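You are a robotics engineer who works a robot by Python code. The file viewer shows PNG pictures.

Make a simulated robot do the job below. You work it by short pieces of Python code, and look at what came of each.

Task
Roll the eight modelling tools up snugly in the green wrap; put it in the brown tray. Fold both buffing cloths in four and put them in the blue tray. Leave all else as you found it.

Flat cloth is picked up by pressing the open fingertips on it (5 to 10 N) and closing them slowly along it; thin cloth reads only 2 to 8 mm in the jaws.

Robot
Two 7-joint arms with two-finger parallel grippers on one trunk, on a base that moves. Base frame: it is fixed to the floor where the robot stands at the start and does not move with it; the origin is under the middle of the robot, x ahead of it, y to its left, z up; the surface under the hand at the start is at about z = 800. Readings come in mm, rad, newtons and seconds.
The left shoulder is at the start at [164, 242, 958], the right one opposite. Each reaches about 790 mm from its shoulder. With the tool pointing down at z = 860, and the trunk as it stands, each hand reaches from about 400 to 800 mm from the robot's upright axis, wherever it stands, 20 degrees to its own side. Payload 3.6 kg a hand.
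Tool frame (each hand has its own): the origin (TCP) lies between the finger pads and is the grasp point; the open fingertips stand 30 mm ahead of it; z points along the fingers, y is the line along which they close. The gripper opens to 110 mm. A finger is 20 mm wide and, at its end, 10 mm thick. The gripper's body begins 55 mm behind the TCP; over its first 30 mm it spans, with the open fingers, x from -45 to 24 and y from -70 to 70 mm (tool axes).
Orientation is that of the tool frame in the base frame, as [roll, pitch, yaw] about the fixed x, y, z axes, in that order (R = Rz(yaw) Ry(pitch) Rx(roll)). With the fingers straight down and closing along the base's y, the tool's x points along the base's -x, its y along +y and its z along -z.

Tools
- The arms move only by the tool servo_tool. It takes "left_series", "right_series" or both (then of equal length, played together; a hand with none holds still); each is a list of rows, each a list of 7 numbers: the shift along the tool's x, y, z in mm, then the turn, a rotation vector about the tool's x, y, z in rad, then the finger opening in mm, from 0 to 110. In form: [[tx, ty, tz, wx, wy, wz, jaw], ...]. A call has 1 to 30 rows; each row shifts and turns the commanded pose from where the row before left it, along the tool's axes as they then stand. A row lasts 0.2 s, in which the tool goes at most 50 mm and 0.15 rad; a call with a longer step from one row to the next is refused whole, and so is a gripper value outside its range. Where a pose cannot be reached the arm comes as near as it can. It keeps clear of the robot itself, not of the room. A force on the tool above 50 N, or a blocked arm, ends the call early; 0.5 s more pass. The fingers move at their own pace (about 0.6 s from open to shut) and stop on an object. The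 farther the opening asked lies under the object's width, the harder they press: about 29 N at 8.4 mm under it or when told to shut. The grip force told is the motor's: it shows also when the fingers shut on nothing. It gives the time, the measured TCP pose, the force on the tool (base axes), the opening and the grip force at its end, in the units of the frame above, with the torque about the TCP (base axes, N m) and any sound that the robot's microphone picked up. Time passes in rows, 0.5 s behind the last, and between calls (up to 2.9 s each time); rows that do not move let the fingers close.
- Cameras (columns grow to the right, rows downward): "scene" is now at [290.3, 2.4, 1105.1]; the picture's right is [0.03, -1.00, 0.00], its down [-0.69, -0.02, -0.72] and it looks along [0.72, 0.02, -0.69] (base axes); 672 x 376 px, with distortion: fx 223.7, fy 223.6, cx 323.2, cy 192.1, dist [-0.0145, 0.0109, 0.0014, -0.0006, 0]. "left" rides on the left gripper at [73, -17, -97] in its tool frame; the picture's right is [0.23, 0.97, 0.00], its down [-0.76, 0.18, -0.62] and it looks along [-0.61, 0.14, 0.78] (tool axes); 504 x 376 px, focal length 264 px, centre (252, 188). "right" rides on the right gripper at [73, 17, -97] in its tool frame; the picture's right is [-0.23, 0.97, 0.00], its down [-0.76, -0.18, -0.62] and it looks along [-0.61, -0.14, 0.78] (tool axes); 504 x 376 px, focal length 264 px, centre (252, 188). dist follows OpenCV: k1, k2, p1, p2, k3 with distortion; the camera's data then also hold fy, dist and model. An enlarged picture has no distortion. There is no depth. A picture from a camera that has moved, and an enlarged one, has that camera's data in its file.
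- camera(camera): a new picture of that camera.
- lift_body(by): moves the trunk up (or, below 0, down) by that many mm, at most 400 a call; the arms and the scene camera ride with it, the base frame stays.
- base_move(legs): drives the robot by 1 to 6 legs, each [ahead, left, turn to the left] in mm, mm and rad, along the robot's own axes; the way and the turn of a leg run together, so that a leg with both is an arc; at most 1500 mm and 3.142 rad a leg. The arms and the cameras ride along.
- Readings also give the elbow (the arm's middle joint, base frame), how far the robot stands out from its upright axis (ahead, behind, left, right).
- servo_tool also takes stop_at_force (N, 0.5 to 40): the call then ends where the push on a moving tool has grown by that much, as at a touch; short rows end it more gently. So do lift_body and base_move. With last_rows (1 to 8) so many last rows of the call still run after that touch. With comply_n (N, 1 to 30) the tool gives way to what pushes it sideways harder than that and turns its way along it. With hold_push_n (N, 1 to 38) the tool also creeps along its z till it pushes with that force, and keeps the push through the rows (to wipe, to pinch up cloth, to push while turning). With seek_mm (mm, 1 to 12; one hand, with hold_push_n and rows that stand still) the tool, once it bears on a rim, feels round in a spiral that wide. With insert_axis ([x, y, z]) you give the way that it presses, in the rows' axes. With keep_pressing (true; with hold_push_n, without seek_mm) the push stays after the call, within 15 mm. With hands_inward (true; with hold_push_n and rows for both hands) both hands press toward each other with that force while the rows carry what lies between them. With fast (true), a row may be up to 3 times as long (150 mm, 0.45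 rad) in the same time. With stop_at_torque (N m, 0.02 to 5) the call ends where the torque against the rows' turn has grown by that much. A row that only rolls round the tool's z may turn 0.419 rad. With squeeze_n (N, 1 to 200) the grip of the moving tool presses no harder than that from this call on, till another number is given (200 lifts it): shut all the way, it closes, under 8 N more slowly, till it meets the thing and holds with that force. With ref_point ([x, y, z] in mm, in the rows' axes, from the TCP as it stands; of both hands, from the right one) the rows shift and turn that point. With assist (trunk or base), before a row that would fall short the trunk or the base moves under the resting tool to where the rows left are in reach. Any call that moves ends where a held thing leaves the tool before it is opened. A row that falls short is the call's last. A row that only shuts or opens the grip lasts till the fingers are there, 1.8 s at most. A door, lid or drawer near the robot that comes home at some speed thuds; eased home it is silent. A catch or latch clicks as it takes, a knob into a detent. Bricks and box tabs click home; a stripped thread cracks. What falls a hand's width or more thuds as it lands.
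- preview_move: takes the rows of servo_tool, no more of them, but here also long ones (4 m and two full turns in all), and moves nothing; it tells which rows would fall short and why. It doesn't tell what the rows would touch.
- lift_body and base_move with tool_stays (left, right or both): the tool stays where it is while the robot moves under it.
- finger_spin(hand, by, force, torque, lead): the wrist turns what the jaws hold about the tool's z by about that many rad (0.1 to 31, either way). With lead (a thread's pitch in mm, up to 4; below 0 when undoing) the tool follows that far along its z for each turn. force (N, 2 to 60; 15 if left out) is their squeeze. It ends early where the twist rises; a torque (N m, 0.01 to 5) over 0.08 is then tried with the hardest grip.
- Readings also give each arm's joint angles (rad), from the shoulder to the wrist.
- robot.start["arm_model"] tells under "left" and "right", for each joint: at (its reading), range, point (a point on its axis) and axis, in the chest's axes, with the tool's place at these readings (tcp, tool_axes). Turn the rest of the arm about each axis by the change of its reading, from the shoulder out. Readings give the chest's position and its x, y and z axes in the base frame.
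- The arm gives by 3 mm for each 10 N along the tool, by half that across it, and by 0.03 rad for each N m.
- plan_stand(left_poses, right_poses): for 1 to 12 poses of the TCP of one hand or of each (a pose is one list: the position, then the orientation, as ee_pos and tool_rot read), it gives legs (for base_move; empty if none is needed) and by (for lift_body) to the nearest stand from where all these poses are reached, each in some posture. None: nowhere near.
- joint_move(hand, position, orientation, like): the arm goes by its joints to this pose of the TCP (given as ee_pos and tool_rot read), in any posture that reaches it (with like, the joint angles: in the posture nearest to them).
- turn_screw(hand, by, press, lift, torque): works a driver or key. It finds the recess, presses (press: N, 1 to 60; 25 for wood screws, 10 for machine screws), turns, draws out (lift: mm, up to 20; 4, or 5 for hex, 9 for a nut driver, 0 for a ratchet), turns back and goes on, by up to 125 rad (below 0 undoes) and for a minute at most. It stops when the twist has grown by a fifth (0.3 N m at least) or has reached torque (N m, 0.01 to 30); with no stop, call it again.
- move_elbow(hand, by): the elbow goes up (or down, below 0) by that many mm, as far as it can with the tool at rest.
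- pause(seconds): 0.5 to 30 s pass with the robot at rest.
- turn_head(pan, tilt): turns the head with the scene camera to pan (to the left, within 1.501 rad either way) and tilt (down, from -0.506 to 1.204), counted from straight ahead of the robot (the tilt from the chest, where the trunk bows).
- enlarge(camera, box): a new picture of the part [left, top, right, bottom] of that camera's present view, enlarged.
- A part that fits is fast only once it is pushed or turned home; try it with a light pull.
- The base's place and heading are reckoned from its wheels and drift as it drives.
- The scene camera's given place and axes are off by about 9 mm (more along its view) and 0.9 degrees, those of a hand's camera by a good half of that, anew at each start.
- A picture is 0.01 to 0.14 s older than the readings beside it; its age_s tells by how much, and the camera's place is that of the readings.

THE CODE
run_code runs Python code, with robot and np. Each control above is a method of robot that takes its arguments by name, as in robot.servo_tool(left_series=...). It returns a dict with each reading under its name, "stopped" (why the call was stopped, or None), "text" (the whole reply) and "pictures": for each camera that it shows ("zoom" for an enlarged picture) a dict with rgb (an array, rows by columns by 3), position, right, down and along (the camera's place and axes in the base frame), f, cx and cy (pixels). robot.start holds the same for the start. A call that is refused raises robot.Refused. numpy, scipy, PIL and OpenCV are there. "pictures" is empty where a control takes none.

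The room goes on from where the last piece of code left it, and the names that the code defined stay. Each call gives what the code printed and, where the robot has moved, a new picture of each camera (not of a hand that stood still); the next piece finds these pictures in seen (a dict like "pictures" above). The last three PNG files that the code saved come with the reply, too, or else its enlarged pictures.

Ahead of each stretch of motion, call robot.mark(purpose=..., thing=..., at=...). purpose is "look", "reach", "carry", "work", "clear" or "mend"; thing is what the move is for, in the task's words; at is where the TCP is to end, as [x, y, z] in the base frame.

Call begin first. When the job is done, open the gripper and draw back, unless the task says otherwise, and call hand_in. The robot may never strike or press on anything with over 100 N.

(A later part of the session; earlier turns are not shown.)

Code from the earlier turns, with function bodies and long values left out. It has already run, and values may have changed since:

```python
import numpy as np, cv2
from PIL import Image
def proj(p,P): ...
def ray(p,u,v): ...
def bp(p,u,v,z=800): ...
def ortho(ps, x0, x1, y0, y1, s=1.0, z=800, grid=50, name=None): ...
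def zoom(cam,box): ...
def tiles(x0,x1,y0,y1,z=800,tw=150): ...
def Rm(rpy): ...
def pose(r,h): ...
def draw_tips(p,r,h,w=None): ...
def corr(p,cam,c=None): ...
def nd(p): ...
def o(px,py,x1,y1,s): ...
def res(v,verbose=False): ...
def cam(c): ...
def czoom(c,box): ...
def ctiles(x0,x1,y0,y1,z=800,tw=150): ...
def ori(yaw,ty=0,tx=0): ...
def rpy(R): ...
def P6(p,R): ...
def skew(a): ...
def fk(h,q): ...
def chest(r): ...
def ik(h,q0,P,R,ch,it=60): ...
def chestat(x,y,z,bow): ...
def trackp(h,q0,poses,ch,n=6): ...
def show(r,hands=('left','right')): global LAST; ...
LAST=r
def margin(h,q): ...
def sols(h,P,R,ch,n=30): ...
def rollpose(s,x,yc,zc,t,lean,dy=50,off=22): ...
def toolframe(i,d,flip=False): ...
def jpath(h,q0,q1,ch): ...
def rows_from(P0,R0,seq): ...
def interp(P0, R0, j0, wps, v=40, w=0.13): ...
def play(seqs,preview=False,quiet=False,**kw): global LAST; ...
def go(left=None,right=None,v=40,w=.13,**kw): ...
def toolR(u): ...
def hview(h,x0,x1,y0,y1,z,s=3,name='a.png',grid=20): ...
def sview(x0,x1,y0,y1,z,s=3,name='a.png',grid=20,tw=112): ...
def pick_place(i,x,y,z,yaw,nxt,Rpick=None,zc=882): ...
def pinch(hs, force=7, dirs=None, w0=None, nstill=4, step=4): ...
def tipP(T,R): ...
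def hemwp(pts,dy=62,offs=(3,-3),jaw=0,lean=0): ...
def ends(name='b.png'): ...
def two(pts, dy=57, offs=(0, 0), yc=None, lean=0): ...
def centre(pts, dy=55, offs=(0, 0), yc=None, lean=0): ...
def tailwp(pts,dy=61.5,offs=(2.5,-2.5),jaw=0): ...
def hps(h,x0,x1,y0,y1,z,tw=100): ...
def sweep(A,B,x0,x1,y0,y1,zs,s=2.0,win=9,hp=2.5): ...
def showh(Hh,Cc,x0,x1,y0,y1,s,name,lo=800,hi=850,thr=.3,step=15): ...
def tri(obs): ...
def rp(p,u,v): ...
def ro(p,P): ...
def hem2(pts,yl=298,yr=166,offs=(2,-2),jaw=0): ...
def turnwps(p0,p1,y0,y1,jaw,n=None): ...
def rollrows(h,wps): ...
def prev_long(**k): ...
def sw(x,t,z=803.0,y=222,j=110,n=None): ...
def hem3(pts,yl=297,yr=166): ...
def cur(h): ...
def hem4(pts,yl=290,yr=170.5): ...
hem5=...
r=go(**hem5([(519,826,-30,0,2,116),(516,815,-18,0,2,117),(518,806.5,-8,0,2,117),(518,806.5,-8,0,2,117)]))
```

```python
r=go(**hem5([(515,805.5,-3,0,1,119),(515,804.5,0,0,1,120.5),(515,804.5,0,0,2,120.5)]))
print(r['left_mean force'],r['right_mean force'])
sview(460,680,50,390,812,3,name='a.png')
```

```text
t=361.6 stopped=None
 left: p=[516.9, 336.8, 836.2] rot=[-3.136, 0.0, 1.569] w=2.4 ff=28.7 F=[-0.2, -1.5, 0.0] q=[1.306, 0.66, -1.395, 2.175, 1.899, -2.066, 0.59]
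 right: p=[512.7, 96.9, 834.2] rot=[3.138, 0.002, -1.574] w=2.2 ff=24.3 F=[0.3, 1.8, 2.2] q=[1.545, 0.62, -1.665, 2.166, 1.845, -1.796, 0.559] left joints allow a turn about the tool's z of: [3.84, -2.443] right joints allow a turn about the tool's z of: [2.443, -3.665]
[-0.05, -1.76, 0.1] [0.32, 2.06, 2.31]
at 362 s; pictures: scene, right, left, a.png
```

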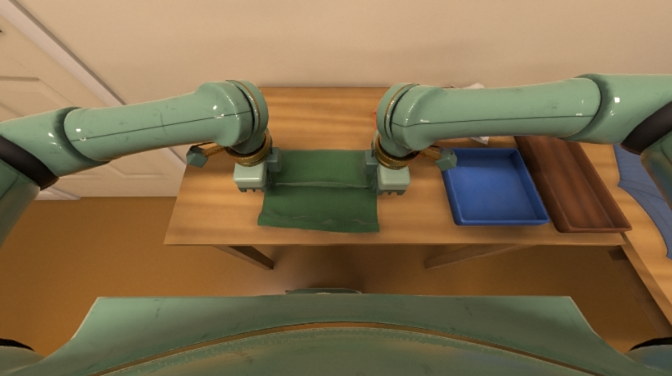

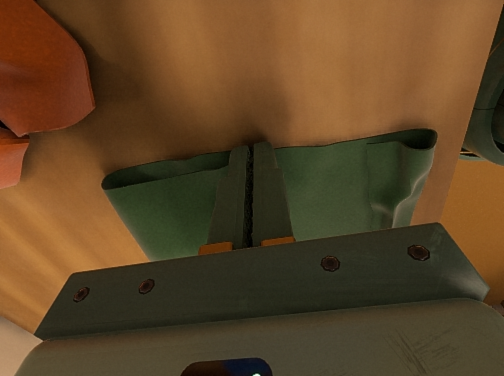

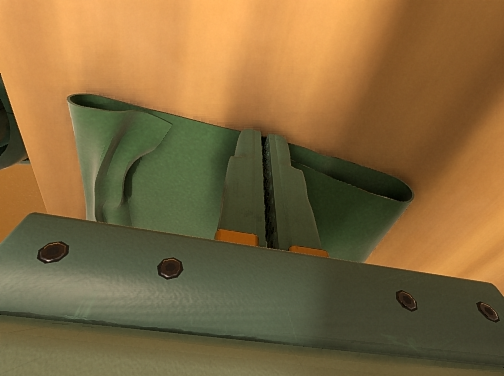

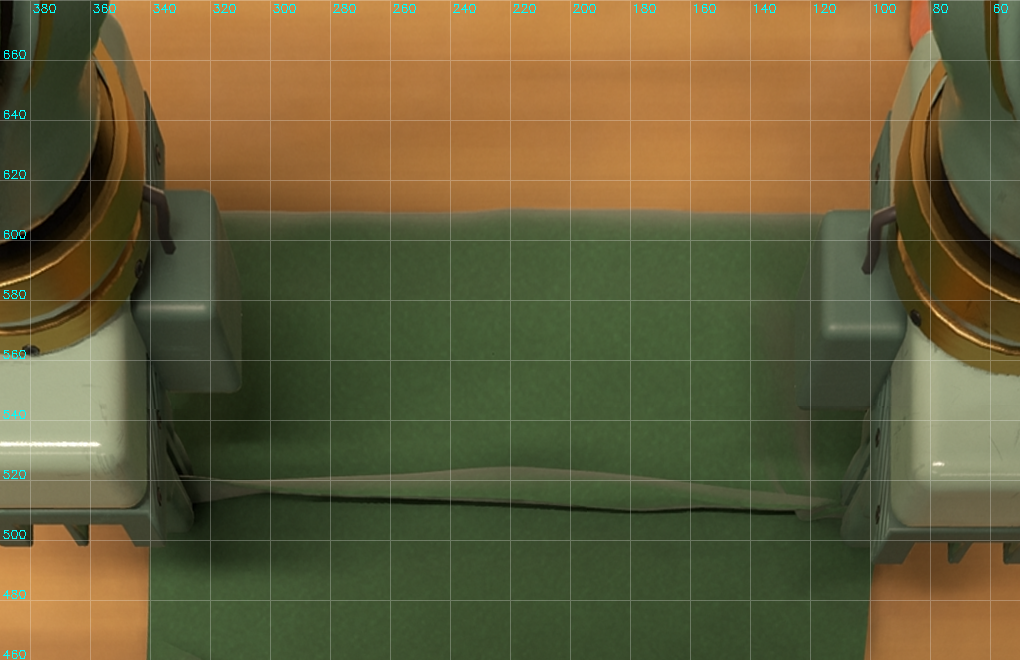

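```python
robot.mark(purpose='work',thing='green wrap',at=[545,216,835])
r=go(**hem5([(517,805.2,0,0,1,121.7),(543,805.2,0,0,5,121.7),(543,805.2,0,0,2,121.7)]))
print(r['left_mean force'],r['right_mean force'])
sview(460,680,50,390,815,3,name='a.png')
Image.fromarray(np.hstack([czoom('left',[150,60,450,284])['rgb'],czoom('right',[54,60,354,284])['rgb']])).save('b.png')
```

```text
t=363.6 stopped=None
 left: p=[544.0, 338.1, 835.7] rot=[3.137, 0.005, 1.578] w=2.4 ff=28.9 F=[-0.7, -3.2, 0.1] q=[1.309, 0.646, -1.367, 2.084, 1.888, -2.053, 0.508]
 right: p=[540.5, 94.9, 834.3] rot=[-3.138, -0.003, -1.566] w=2.2 ff=25.0 F=[-0.8, 3.6, 2.6] q=[1.548, 0.611, -1.644, 2.072, 1.859, -1.792, 0.463] left joints allow a turn about the tool's z of: [3.84, -2.618] right joints allow a turn about the tool's z of: [2.618, -3.84]
[-0.59, -3.28, 0.37] [-0.75, 3.5, 2.39]
at 364 s; pictures: scene, right, left, a.png, b.png
```

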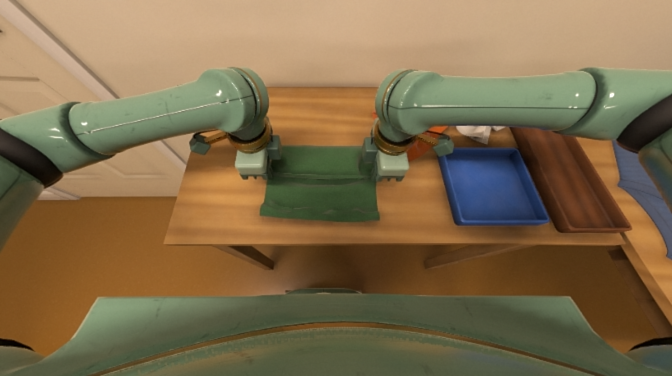

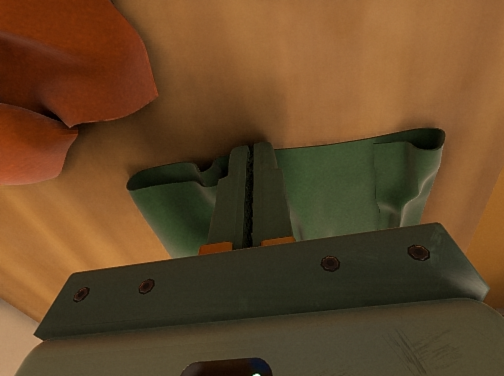

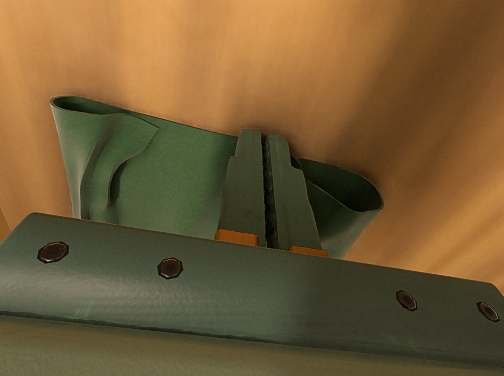

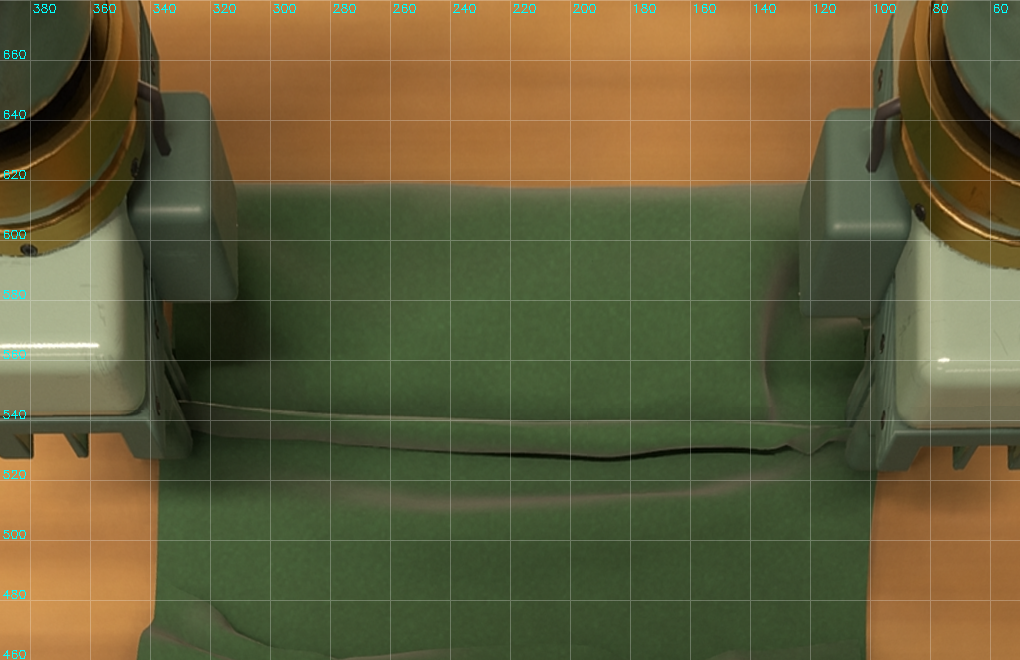

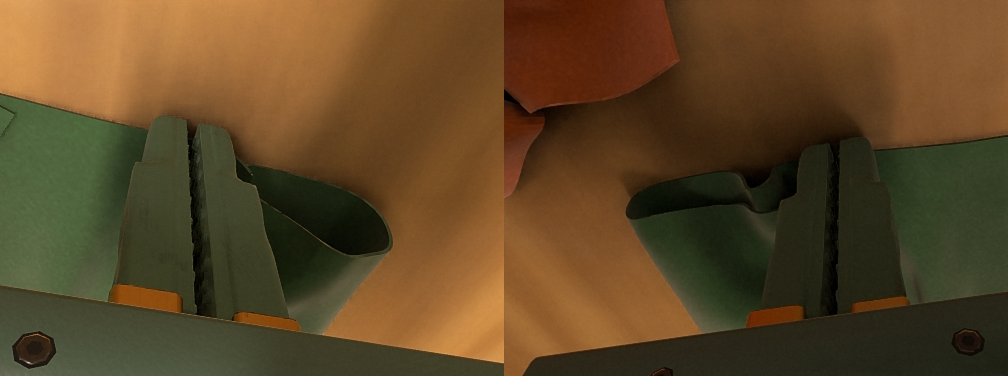

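```python
robot.mark(purpose='clear',thing='green wrap',at=[572,195,890])
W=hem5([(538,809,-12,0,1,119),(532,811,-22,14,2,119),(522,822,-20,18,1,122)])
W['left']+=[([490,320,875],ori(90,-5),36,2),([460,296,868],ori(90),44,2)]
W['right']+=[([530,120,888],ori(-90,-8),60,2),([570,194,892],ori(-90),108,3)]
r=go(**W)
sview(400,680,50,390,810,3,name='a.png')
Image.fromarray(np.hstack([czoom('left',[100,30,436,280])['rgb'],czoom('right',[84,0,420,250])['rgb']])).save('b.png')
```

```text
t=366.5 stopped=None
 left: p=[460.7, 297.1, 867.4] rot=[-3.136, -0.003, 1.564] w=43.8 ff=0.1 F=[-0.3, 0.0, 0.0] q=[1.408, 0.525, -1.468, 2.325, 2.023, -2.14, 0.927]
 right: p=[570.9, 192.8, 892.3] rot=[3.138, -0.002, -1.574] w=107.6 ff=0.0 F=[0.1, 0.3, 0.4] q=[1.695, 0.286, -1.6, 1.805, 2.075, -1.868, 0.546] left joints allow a turn about the tool's z of: [4.363, -2.269] right joints allow a turn about the tool's z of: [3.316, -4.014]
at 366 s; pictures: scene, right, left, a.png, b.png
```

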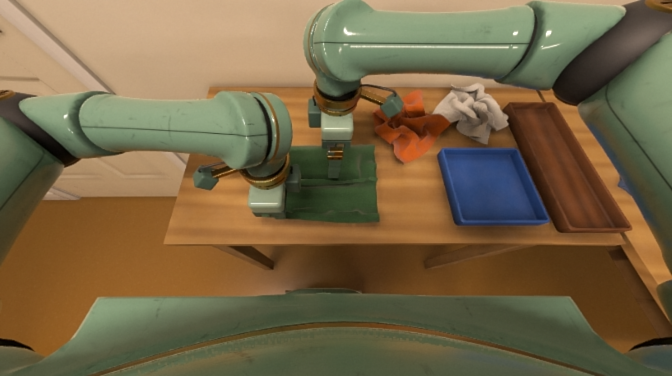

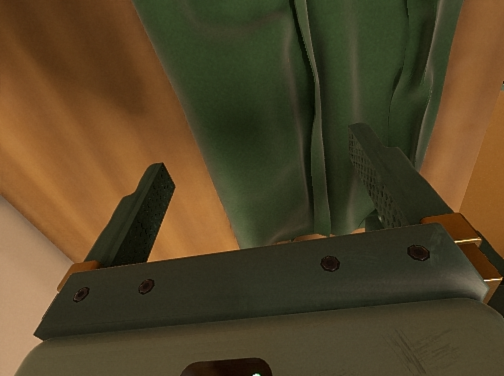

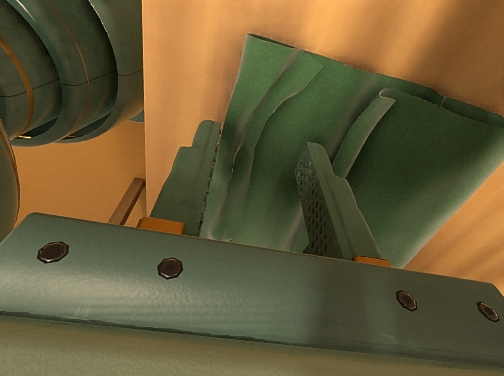

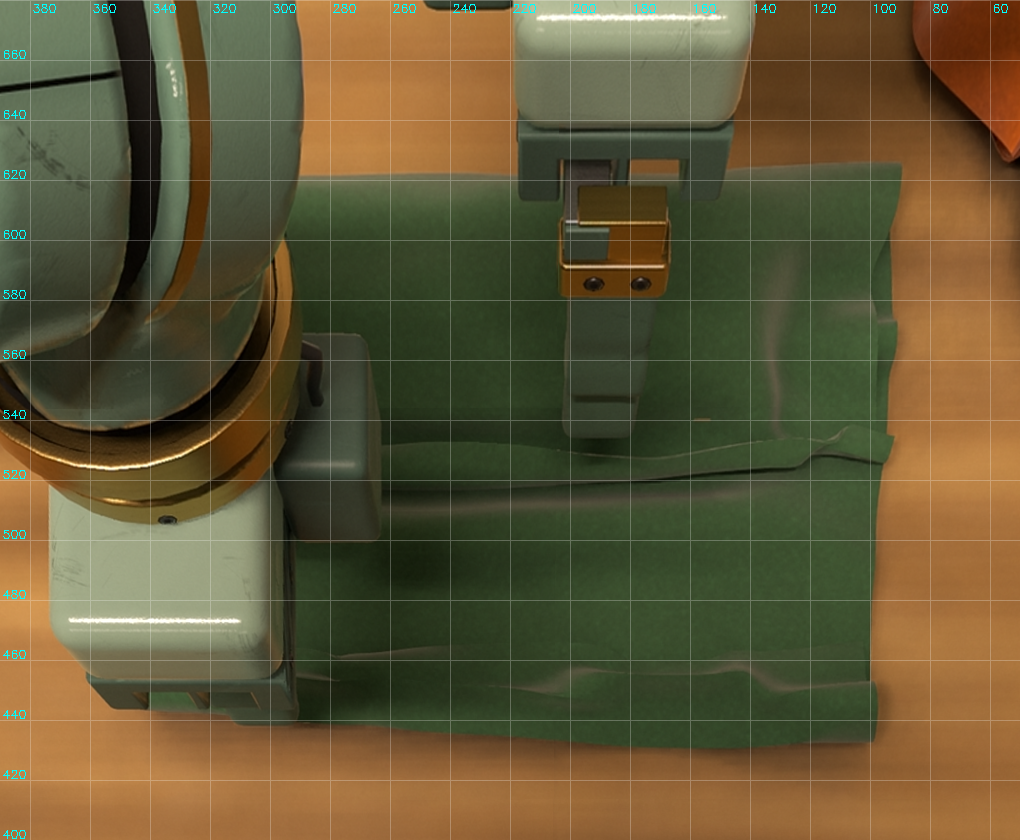

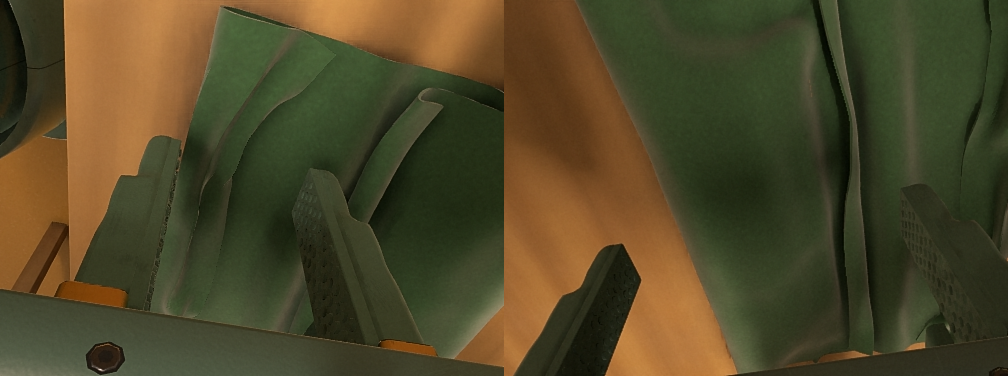

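```python
hview('left',410,560,220,370,808,5,name='a.png',grid=10)
hview('right',410,650,100,300,810,4,name='b.png',grid=10)
z=czoom('left',[190,20,350,240]); Image.fromarray(z['rgb']).save('c.png')
print(cam('left')['position'],cam('right')['position'])
```

```text
[440.38  364.058 959.886] [553.309 110.563 994.535]
at 366 s; pictures: a.png, b.png, c.png
```

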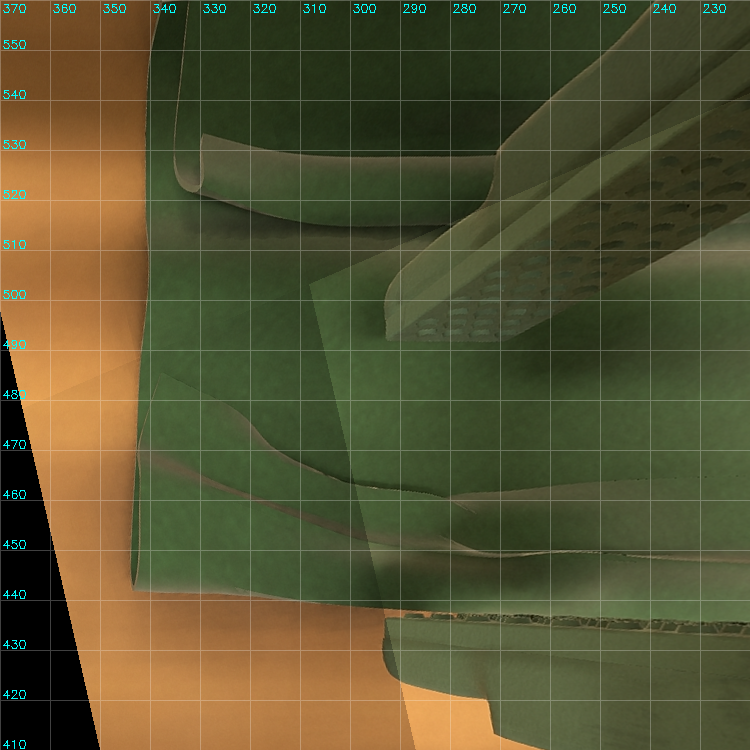

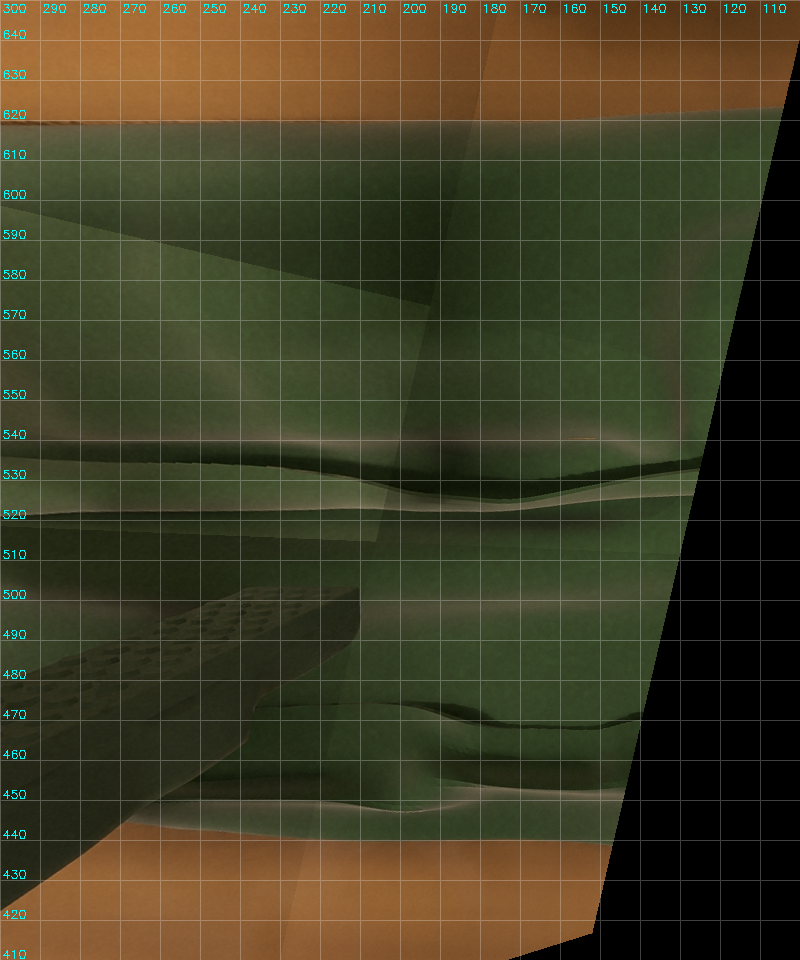

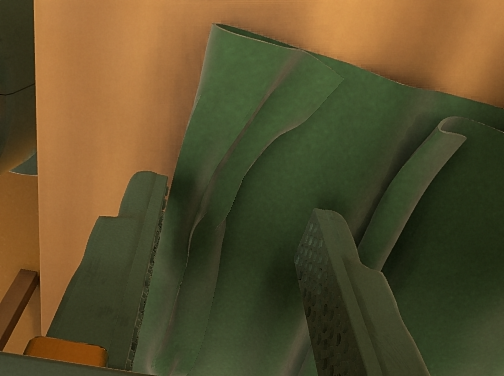

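```python
robot.mark(purpose='reach',thing='green wrap',at=[437,290,835])
r=go(left=[([449,291,852],ori(90),32,2),([449,290,835.5],ori(90),32,2),([435,290,835.5],ori(90),4,5),(None,None,0,2),([427,290,837],ori(90),0,2)],
     right=[([570,190,890],ori(-90),110,11),([570,190,880],ori(-90),110,2)])
Image.fromarray(np.hstack([czoom('left',[100,30,436,280])['rgb'],czoom('right',[84,0,420,250])['rgb']])).save('b.png')
hview('right',410,650,100,300,810,4,name='a.png',grid=10)
```

```text
t=369.7 stopped=None
 left: p=[427.4, 290.6, 836.2] rot=[3.14, -0.003, 1.575] w=2.4 ff=29.5 F=[0.3, 0.0, -0.1] q=[1.335, 0.489, -1.562, 2.379, 1.883, -2.124, 1.023]
 right: p=[570.2, 190.2, 879.7] rot=[3.14, -0.002, -1.574] w=107.6 ff=0.0 F=[-0.1, 0.6, 0.5] q=[1.667, 0.295, -1.609, 1.808, 2.037, -1.852, 0.536] left joints allow a turn about the tool's z of: [4.363, -2.094] right joints allow a turn about the tool's z of: [3.316, -4.014]
at 370 s; pictures: scene, right, left, b.png, a.png
```

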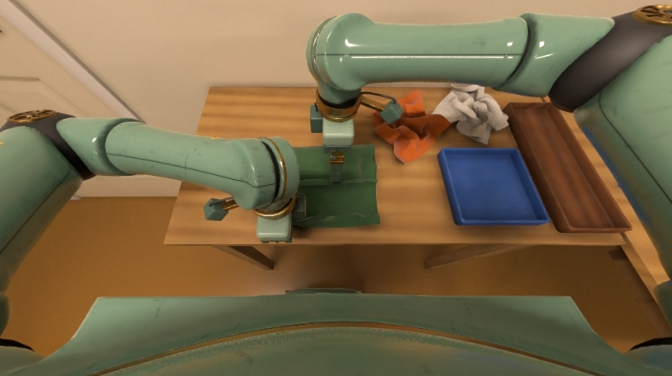

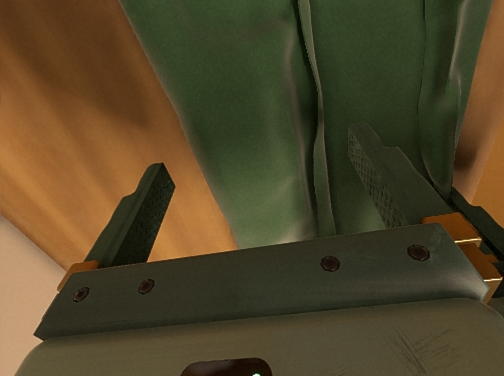

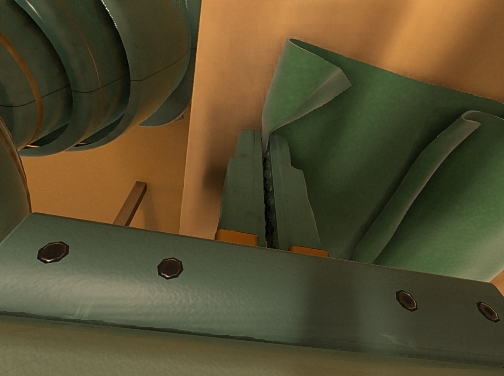

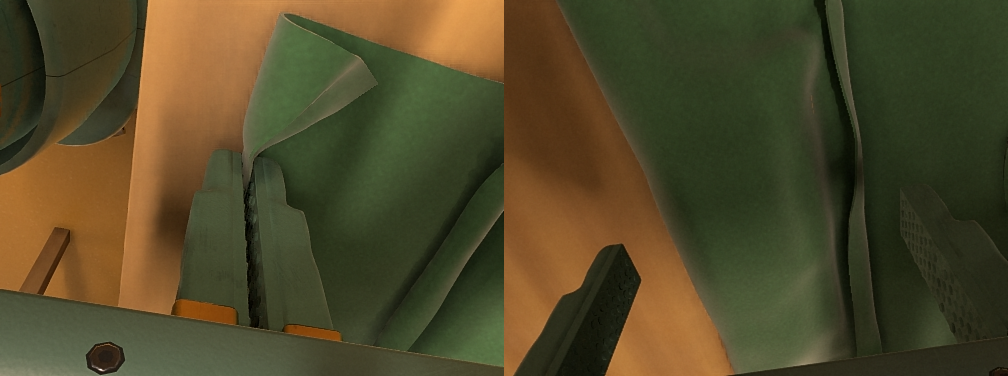

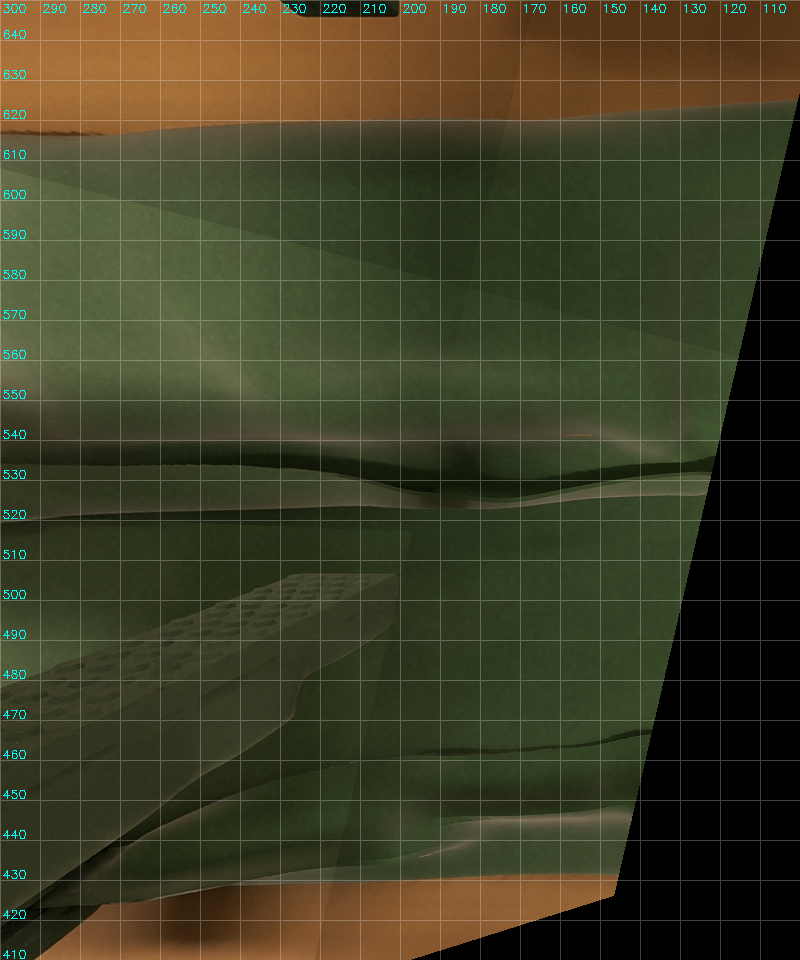

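```python
robot.mark(purpose='work',thing='modelling tools',at=[589,190,834])
r=go(right=[([570,190,850],ori(-90),108,2),([570,190,834.3],ori(-90),108,2),([576,190,834.3],ori(-90),90,4),([589,190,834.3],ori(-90),63,9),(None,None,63,2)],squeeze_n=12)
show(r,['left'])
Image.fromarray(np.hstack([czoom('left',[168,60,504,310])['rgb'],czoom('right',[84,0,420,250])['rgb']])).save('b.png')
sview(400,680,50,390,810,3,name='a.png')
```

```text
t=373.7 stopped=None
 right: p=[588.4, 189.6, 834.2] rot=[-3.134, 0.003, -1.564] w=75.6 ff=10.2 F=[0.2, 0.2, 0.7] q=[1.543, 0.284, -1.597, 1.712, 1.897, -1.822, 0.429] right joints allow a turn about the tool's z of: [3.142, -3.665]
t=373.7 stopped=None
 left: p=[427.4, 290.4, 837.1] rot=[3.14, -0.003, 1.575] w=2.4 ff=29.2 F=[0.2, -0.2, -0.2] q=[1.323, 0.489, -1.548, 2.382, 1.894, -2.147, 1.033] right joints allow a turn about the tool's z of: [3.142, -3.665]
at 375 s; pictures: scene, right, b.png, a.png
```

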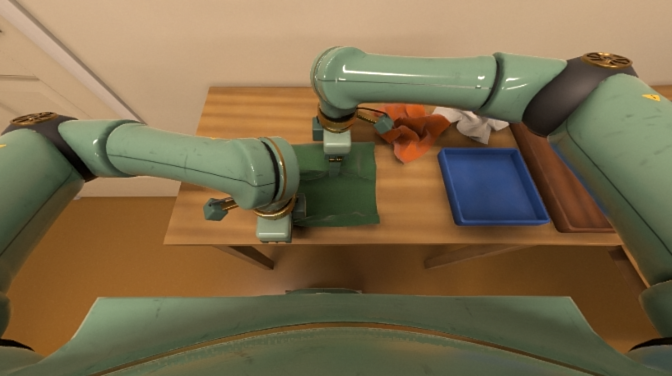

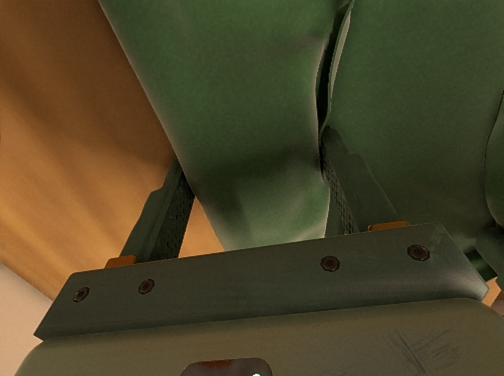

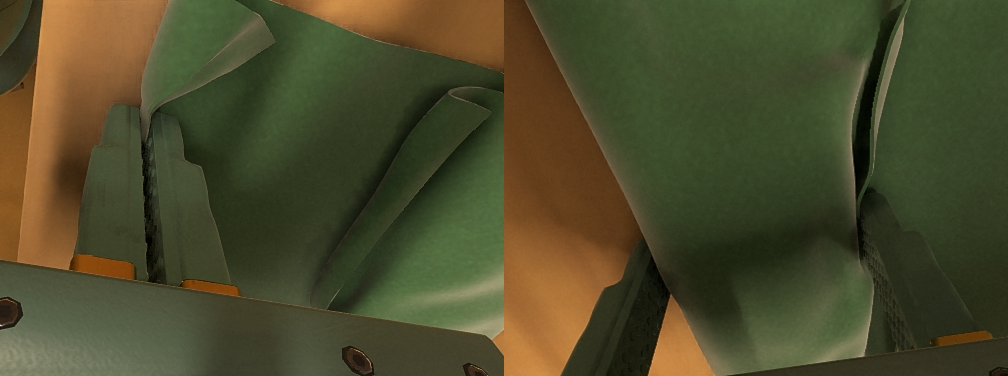

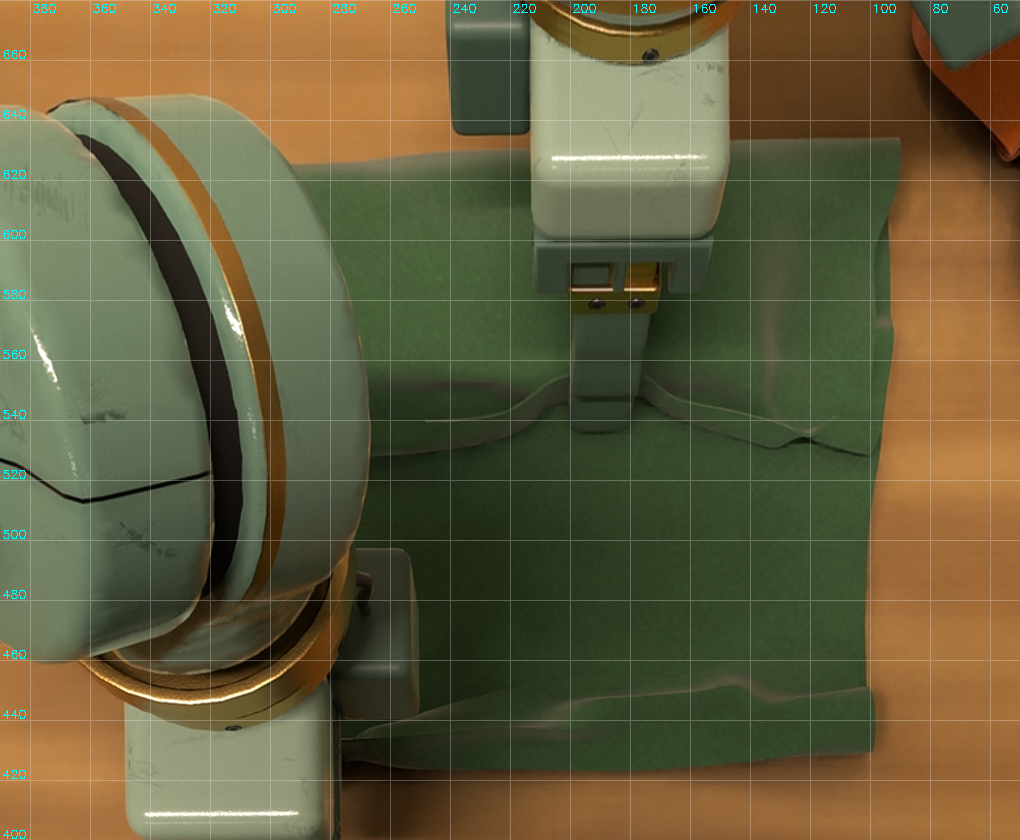

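```python
r=go(right=[(None,None,60,6)],squeeze_n=200)
Image.fromarray(czoom('right',[84,0,420,250])['rgb']).save('b.png')
```

```text
t=379.4 stopped=None
 right: p=[588.5, 189.8, 833.9] rot=[-3.14, 0.004, -1.567] w=70.8 ff=27.8 F=[-1.1, -2.5, 0.9] q=[1.543, 0.283, -1.597, 1.707, 1.902, -1.822, 0.431] right joints allow a turn about the tool's z of: [3.142, -3.665]
at 380 s; pictures: scene, right, b.png
```

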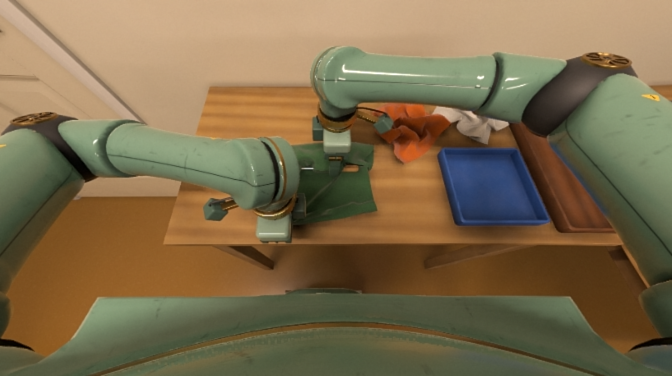

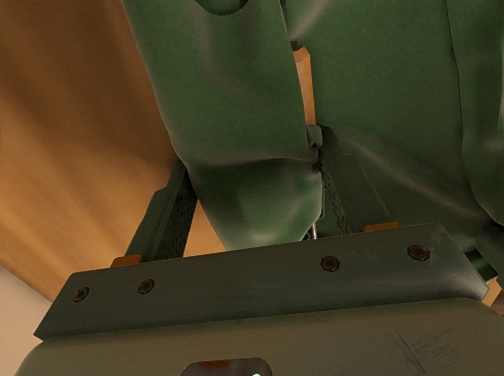

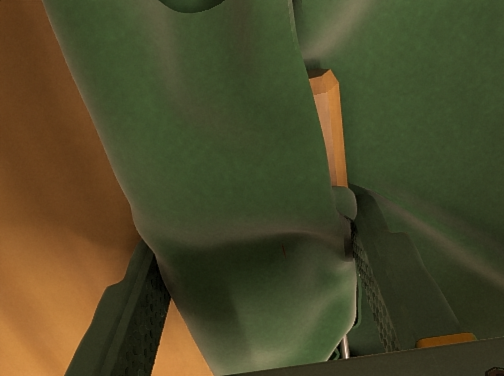

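```python
sview(400,680,50,390,810,3,name='a.png')
hview('right',430,660,90,320,815,4,name='b.png',grid=10)
Image.fromarray(np.hstack([czoom('left',[168,60,504,310])['rgb'],czoom('right',[150,90,370,254])['rgb']])).save('c.png')
print(LAST['text'])
```

```text
time: 379.4
left_ee_pos: [427.5, 290.4, 837.1]
left_tool_rot: [3.14, -0.003, 1.575]
left_wrist_force: [0.1, -0.3, -0.1]
left_mean force: [0.03, -0.1, -0.21]
left_ft_torque: [0.02, -0.03, 0.02]
left_width: 2.4
left_finger_force: 28.5
left_joint angles: [1.323, 0.489, -1.548, 2.382, 1.894, -2.147, 1.033]
left_elbow: [482.2, 572.0, 995.2]
right_ee_pos: [588.5, 189.8, 833.9]
right_tool_rot: [-3.14, 0.004, -1.567]
right_wrist_force: [-1.1, -2.5, 0.9]
right_mean force: [-0.34, 0.27, 0.98]
right_ft_torque: [-0.1, 0.11, 0.12]
right_width: 70.8
right_finger_force: 27.8
right_joint angles: [1.543, 0.283, -1.597, 1.707, 1.902, -1.822, 0.431]
right_elbow: [520.0, -91.0, 1049.0]
right joints allow a turn about the tool's z of: [3.142, -3.665]
trunk travel left (down, up): [-239.0, 524.0]
robot x, y, heading: [127.8, 207.9, -0.0]
stands out: [520.0, 300.0, 420.0, 350.0]
chest position: [202.6, 210.3, 1125.3]
chest axes: [[0.978, -0.0018, -0.2084], [0.0019, 1.0, 0.0], [0.2084, -0.0004, 0.978]]
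head pan, tilt: [0.0, 1.15]
at 388 s; pictures: a.png, b.png, c.png
```

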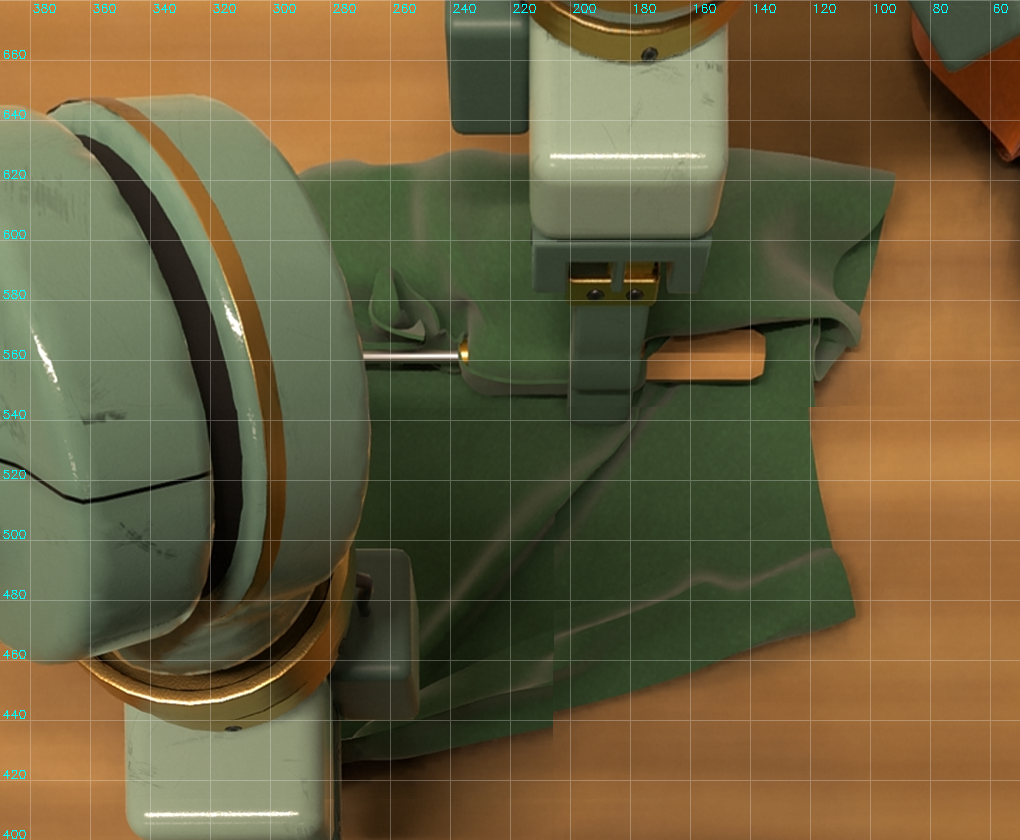

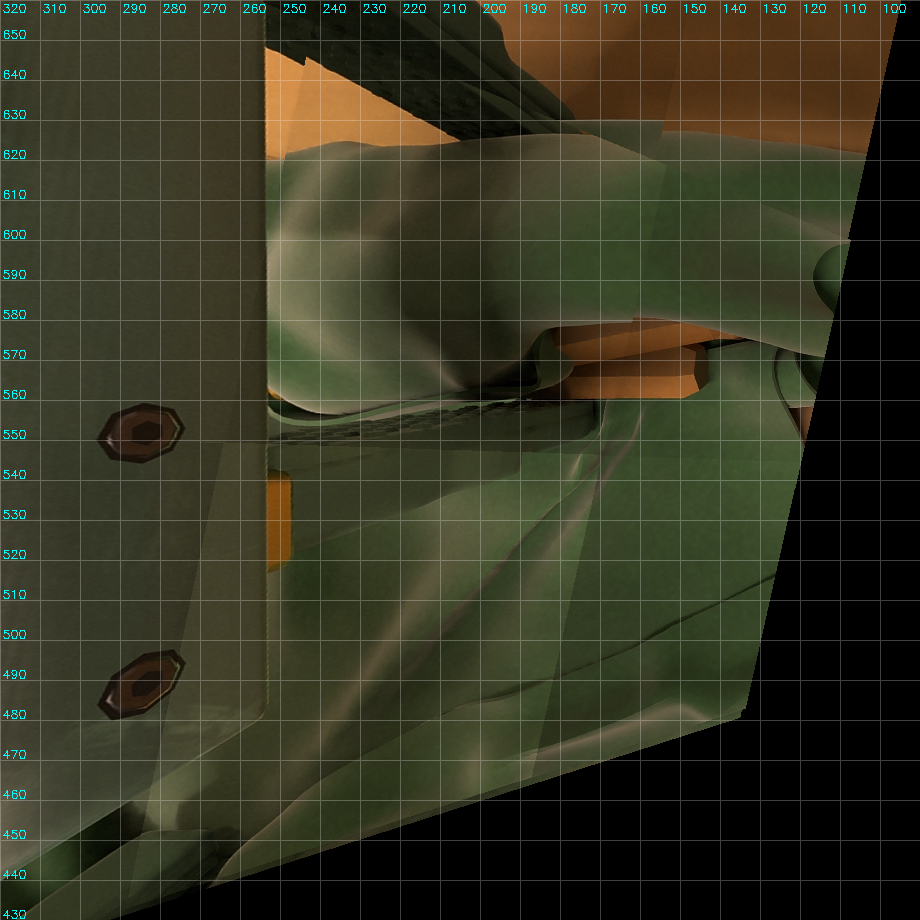

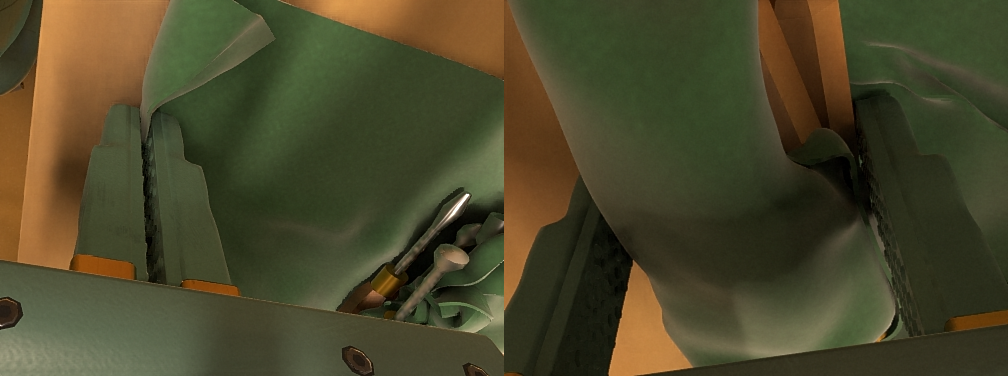

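```python
robot.mark(purpose='mend',thing='green wrap',at=[588,190,885])
r=go(right=[(None,None,86,2),([588,190,850],ori(-90),92,2),([588,186,892],ori(-90),92,2)])
Image.fromarray(np.hstack([czoom('left',[252,120,504,308])['rgb'],czoom('right',[84,20,420,270])['rgb']])).save('c.png')
sview(400,680,50,390,810,3,name='a.png')
```

```text
t=389.3 stopped=None
 right: p=[587.7, 185.9, 892.1] rot=[-3.138, 0.002, -1.567] w=92.0 ff=0.1 F=[-0.4, 0.5, 0.7] q=[1.679, 0.304, -1.578, 1.763, 2.066, -1.883, 0.487] right joints allow a turn about the tool's z of: [3.316, -4.014]
at 390 s; pictures: scene, right, c.png, a.png
```

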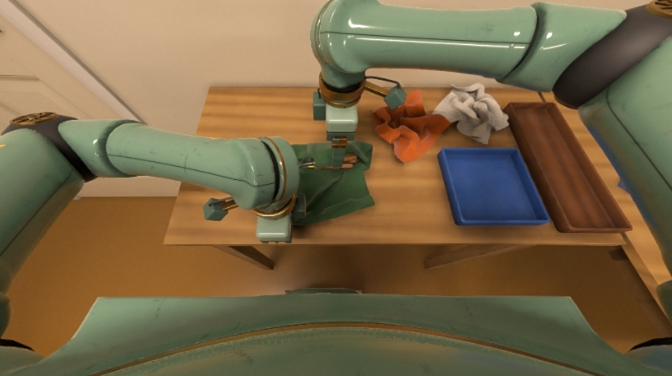

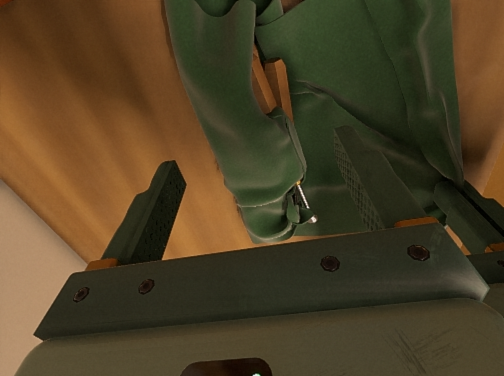

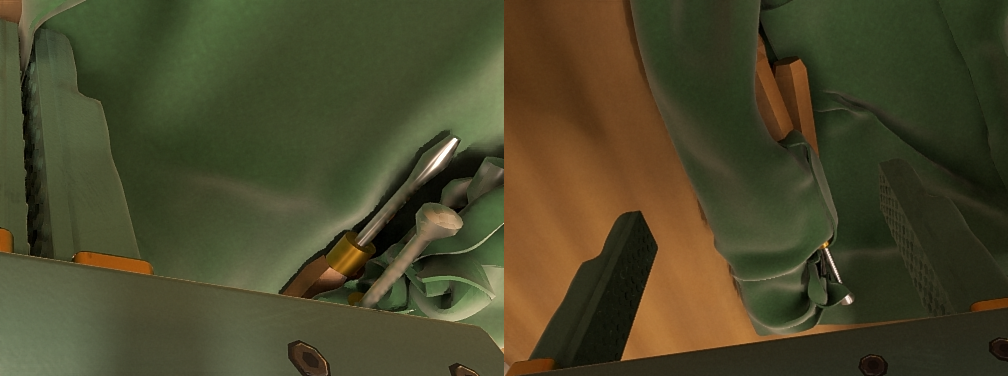

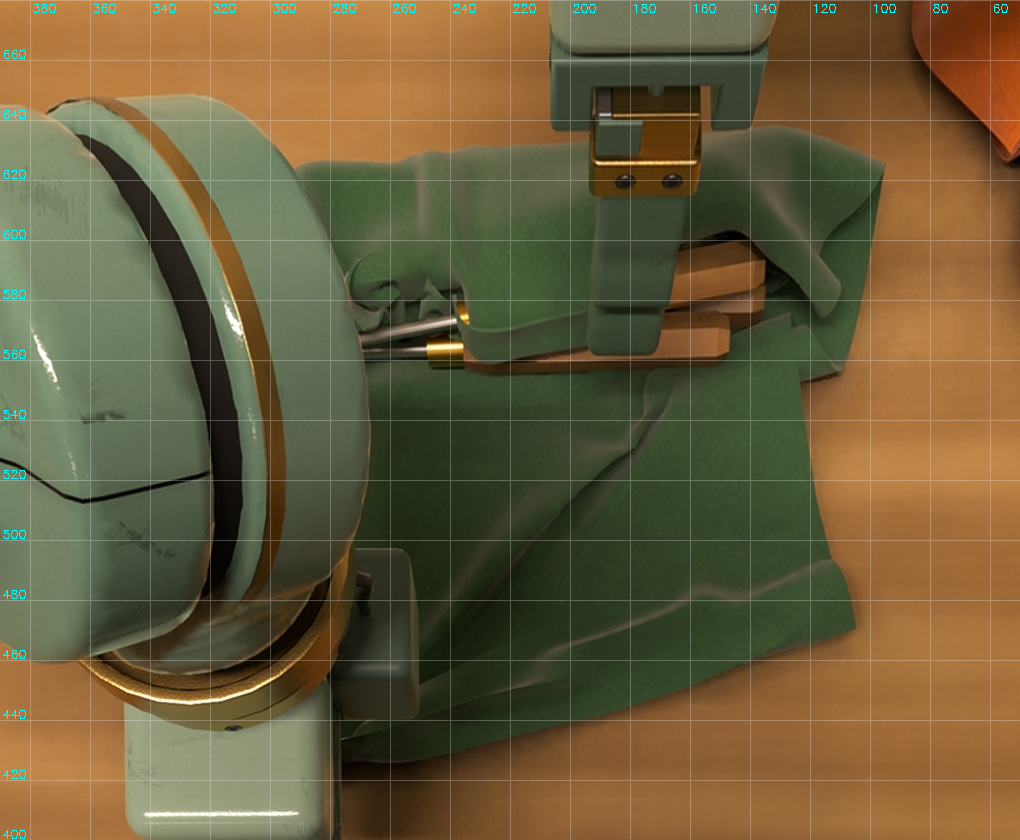

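```python
robot.mark(purpose='mend',thing='green wrap',at=[600,335,900])
r=go(left=[([425,290,838],ori(90),20,2),([430,295,870],ori(90),26,2),([520,325,900],ori(90),50,3),([597,335,900],ori(90),70,2)],
     right=[([588,186,892],ori(-90),92,4),([592,120,900],ori(-90),80,4)])
Image.fromarray(np.hstack([czoom('left',[130,70,400,272])['rgb'],czoom('right',[104,70,374,272])['rgb']])).save('c.png')
sview(400,680,50,390,812,3,name='a.png',tw=70)
hview('left',520,660,170,370,815,5,name='b.png',grid=10)
```

```text
t=392.0 stopped=None
 left: p=[596.8, 334.8, 900.5] rot=[3.14, 0.0, 1.569] w=70.4 ff=0.0 F=[-0.2, -0.1, 0.0] q=[1.447, 0.576, -1.271, 1.915, 2.122, -2.208, 0.483]
 right: p=[591.3, 120.5, 900.1] rot=[-3.14, -0.005, -1.574] w=79.8 ff=0.0 F=[-0.3, 0.5, 0.9] q=[1.689, 0.499, -1.569, 1.88, 2.089, -1.897, 0.422] left joints allow a turn about the tool's z of: [3.84, -3.142] right joints allow a turn about the tool's z of: [3.316, -3.84]
at 392 s; pictures: scene, right, left, c.png, a.png, b.png
```

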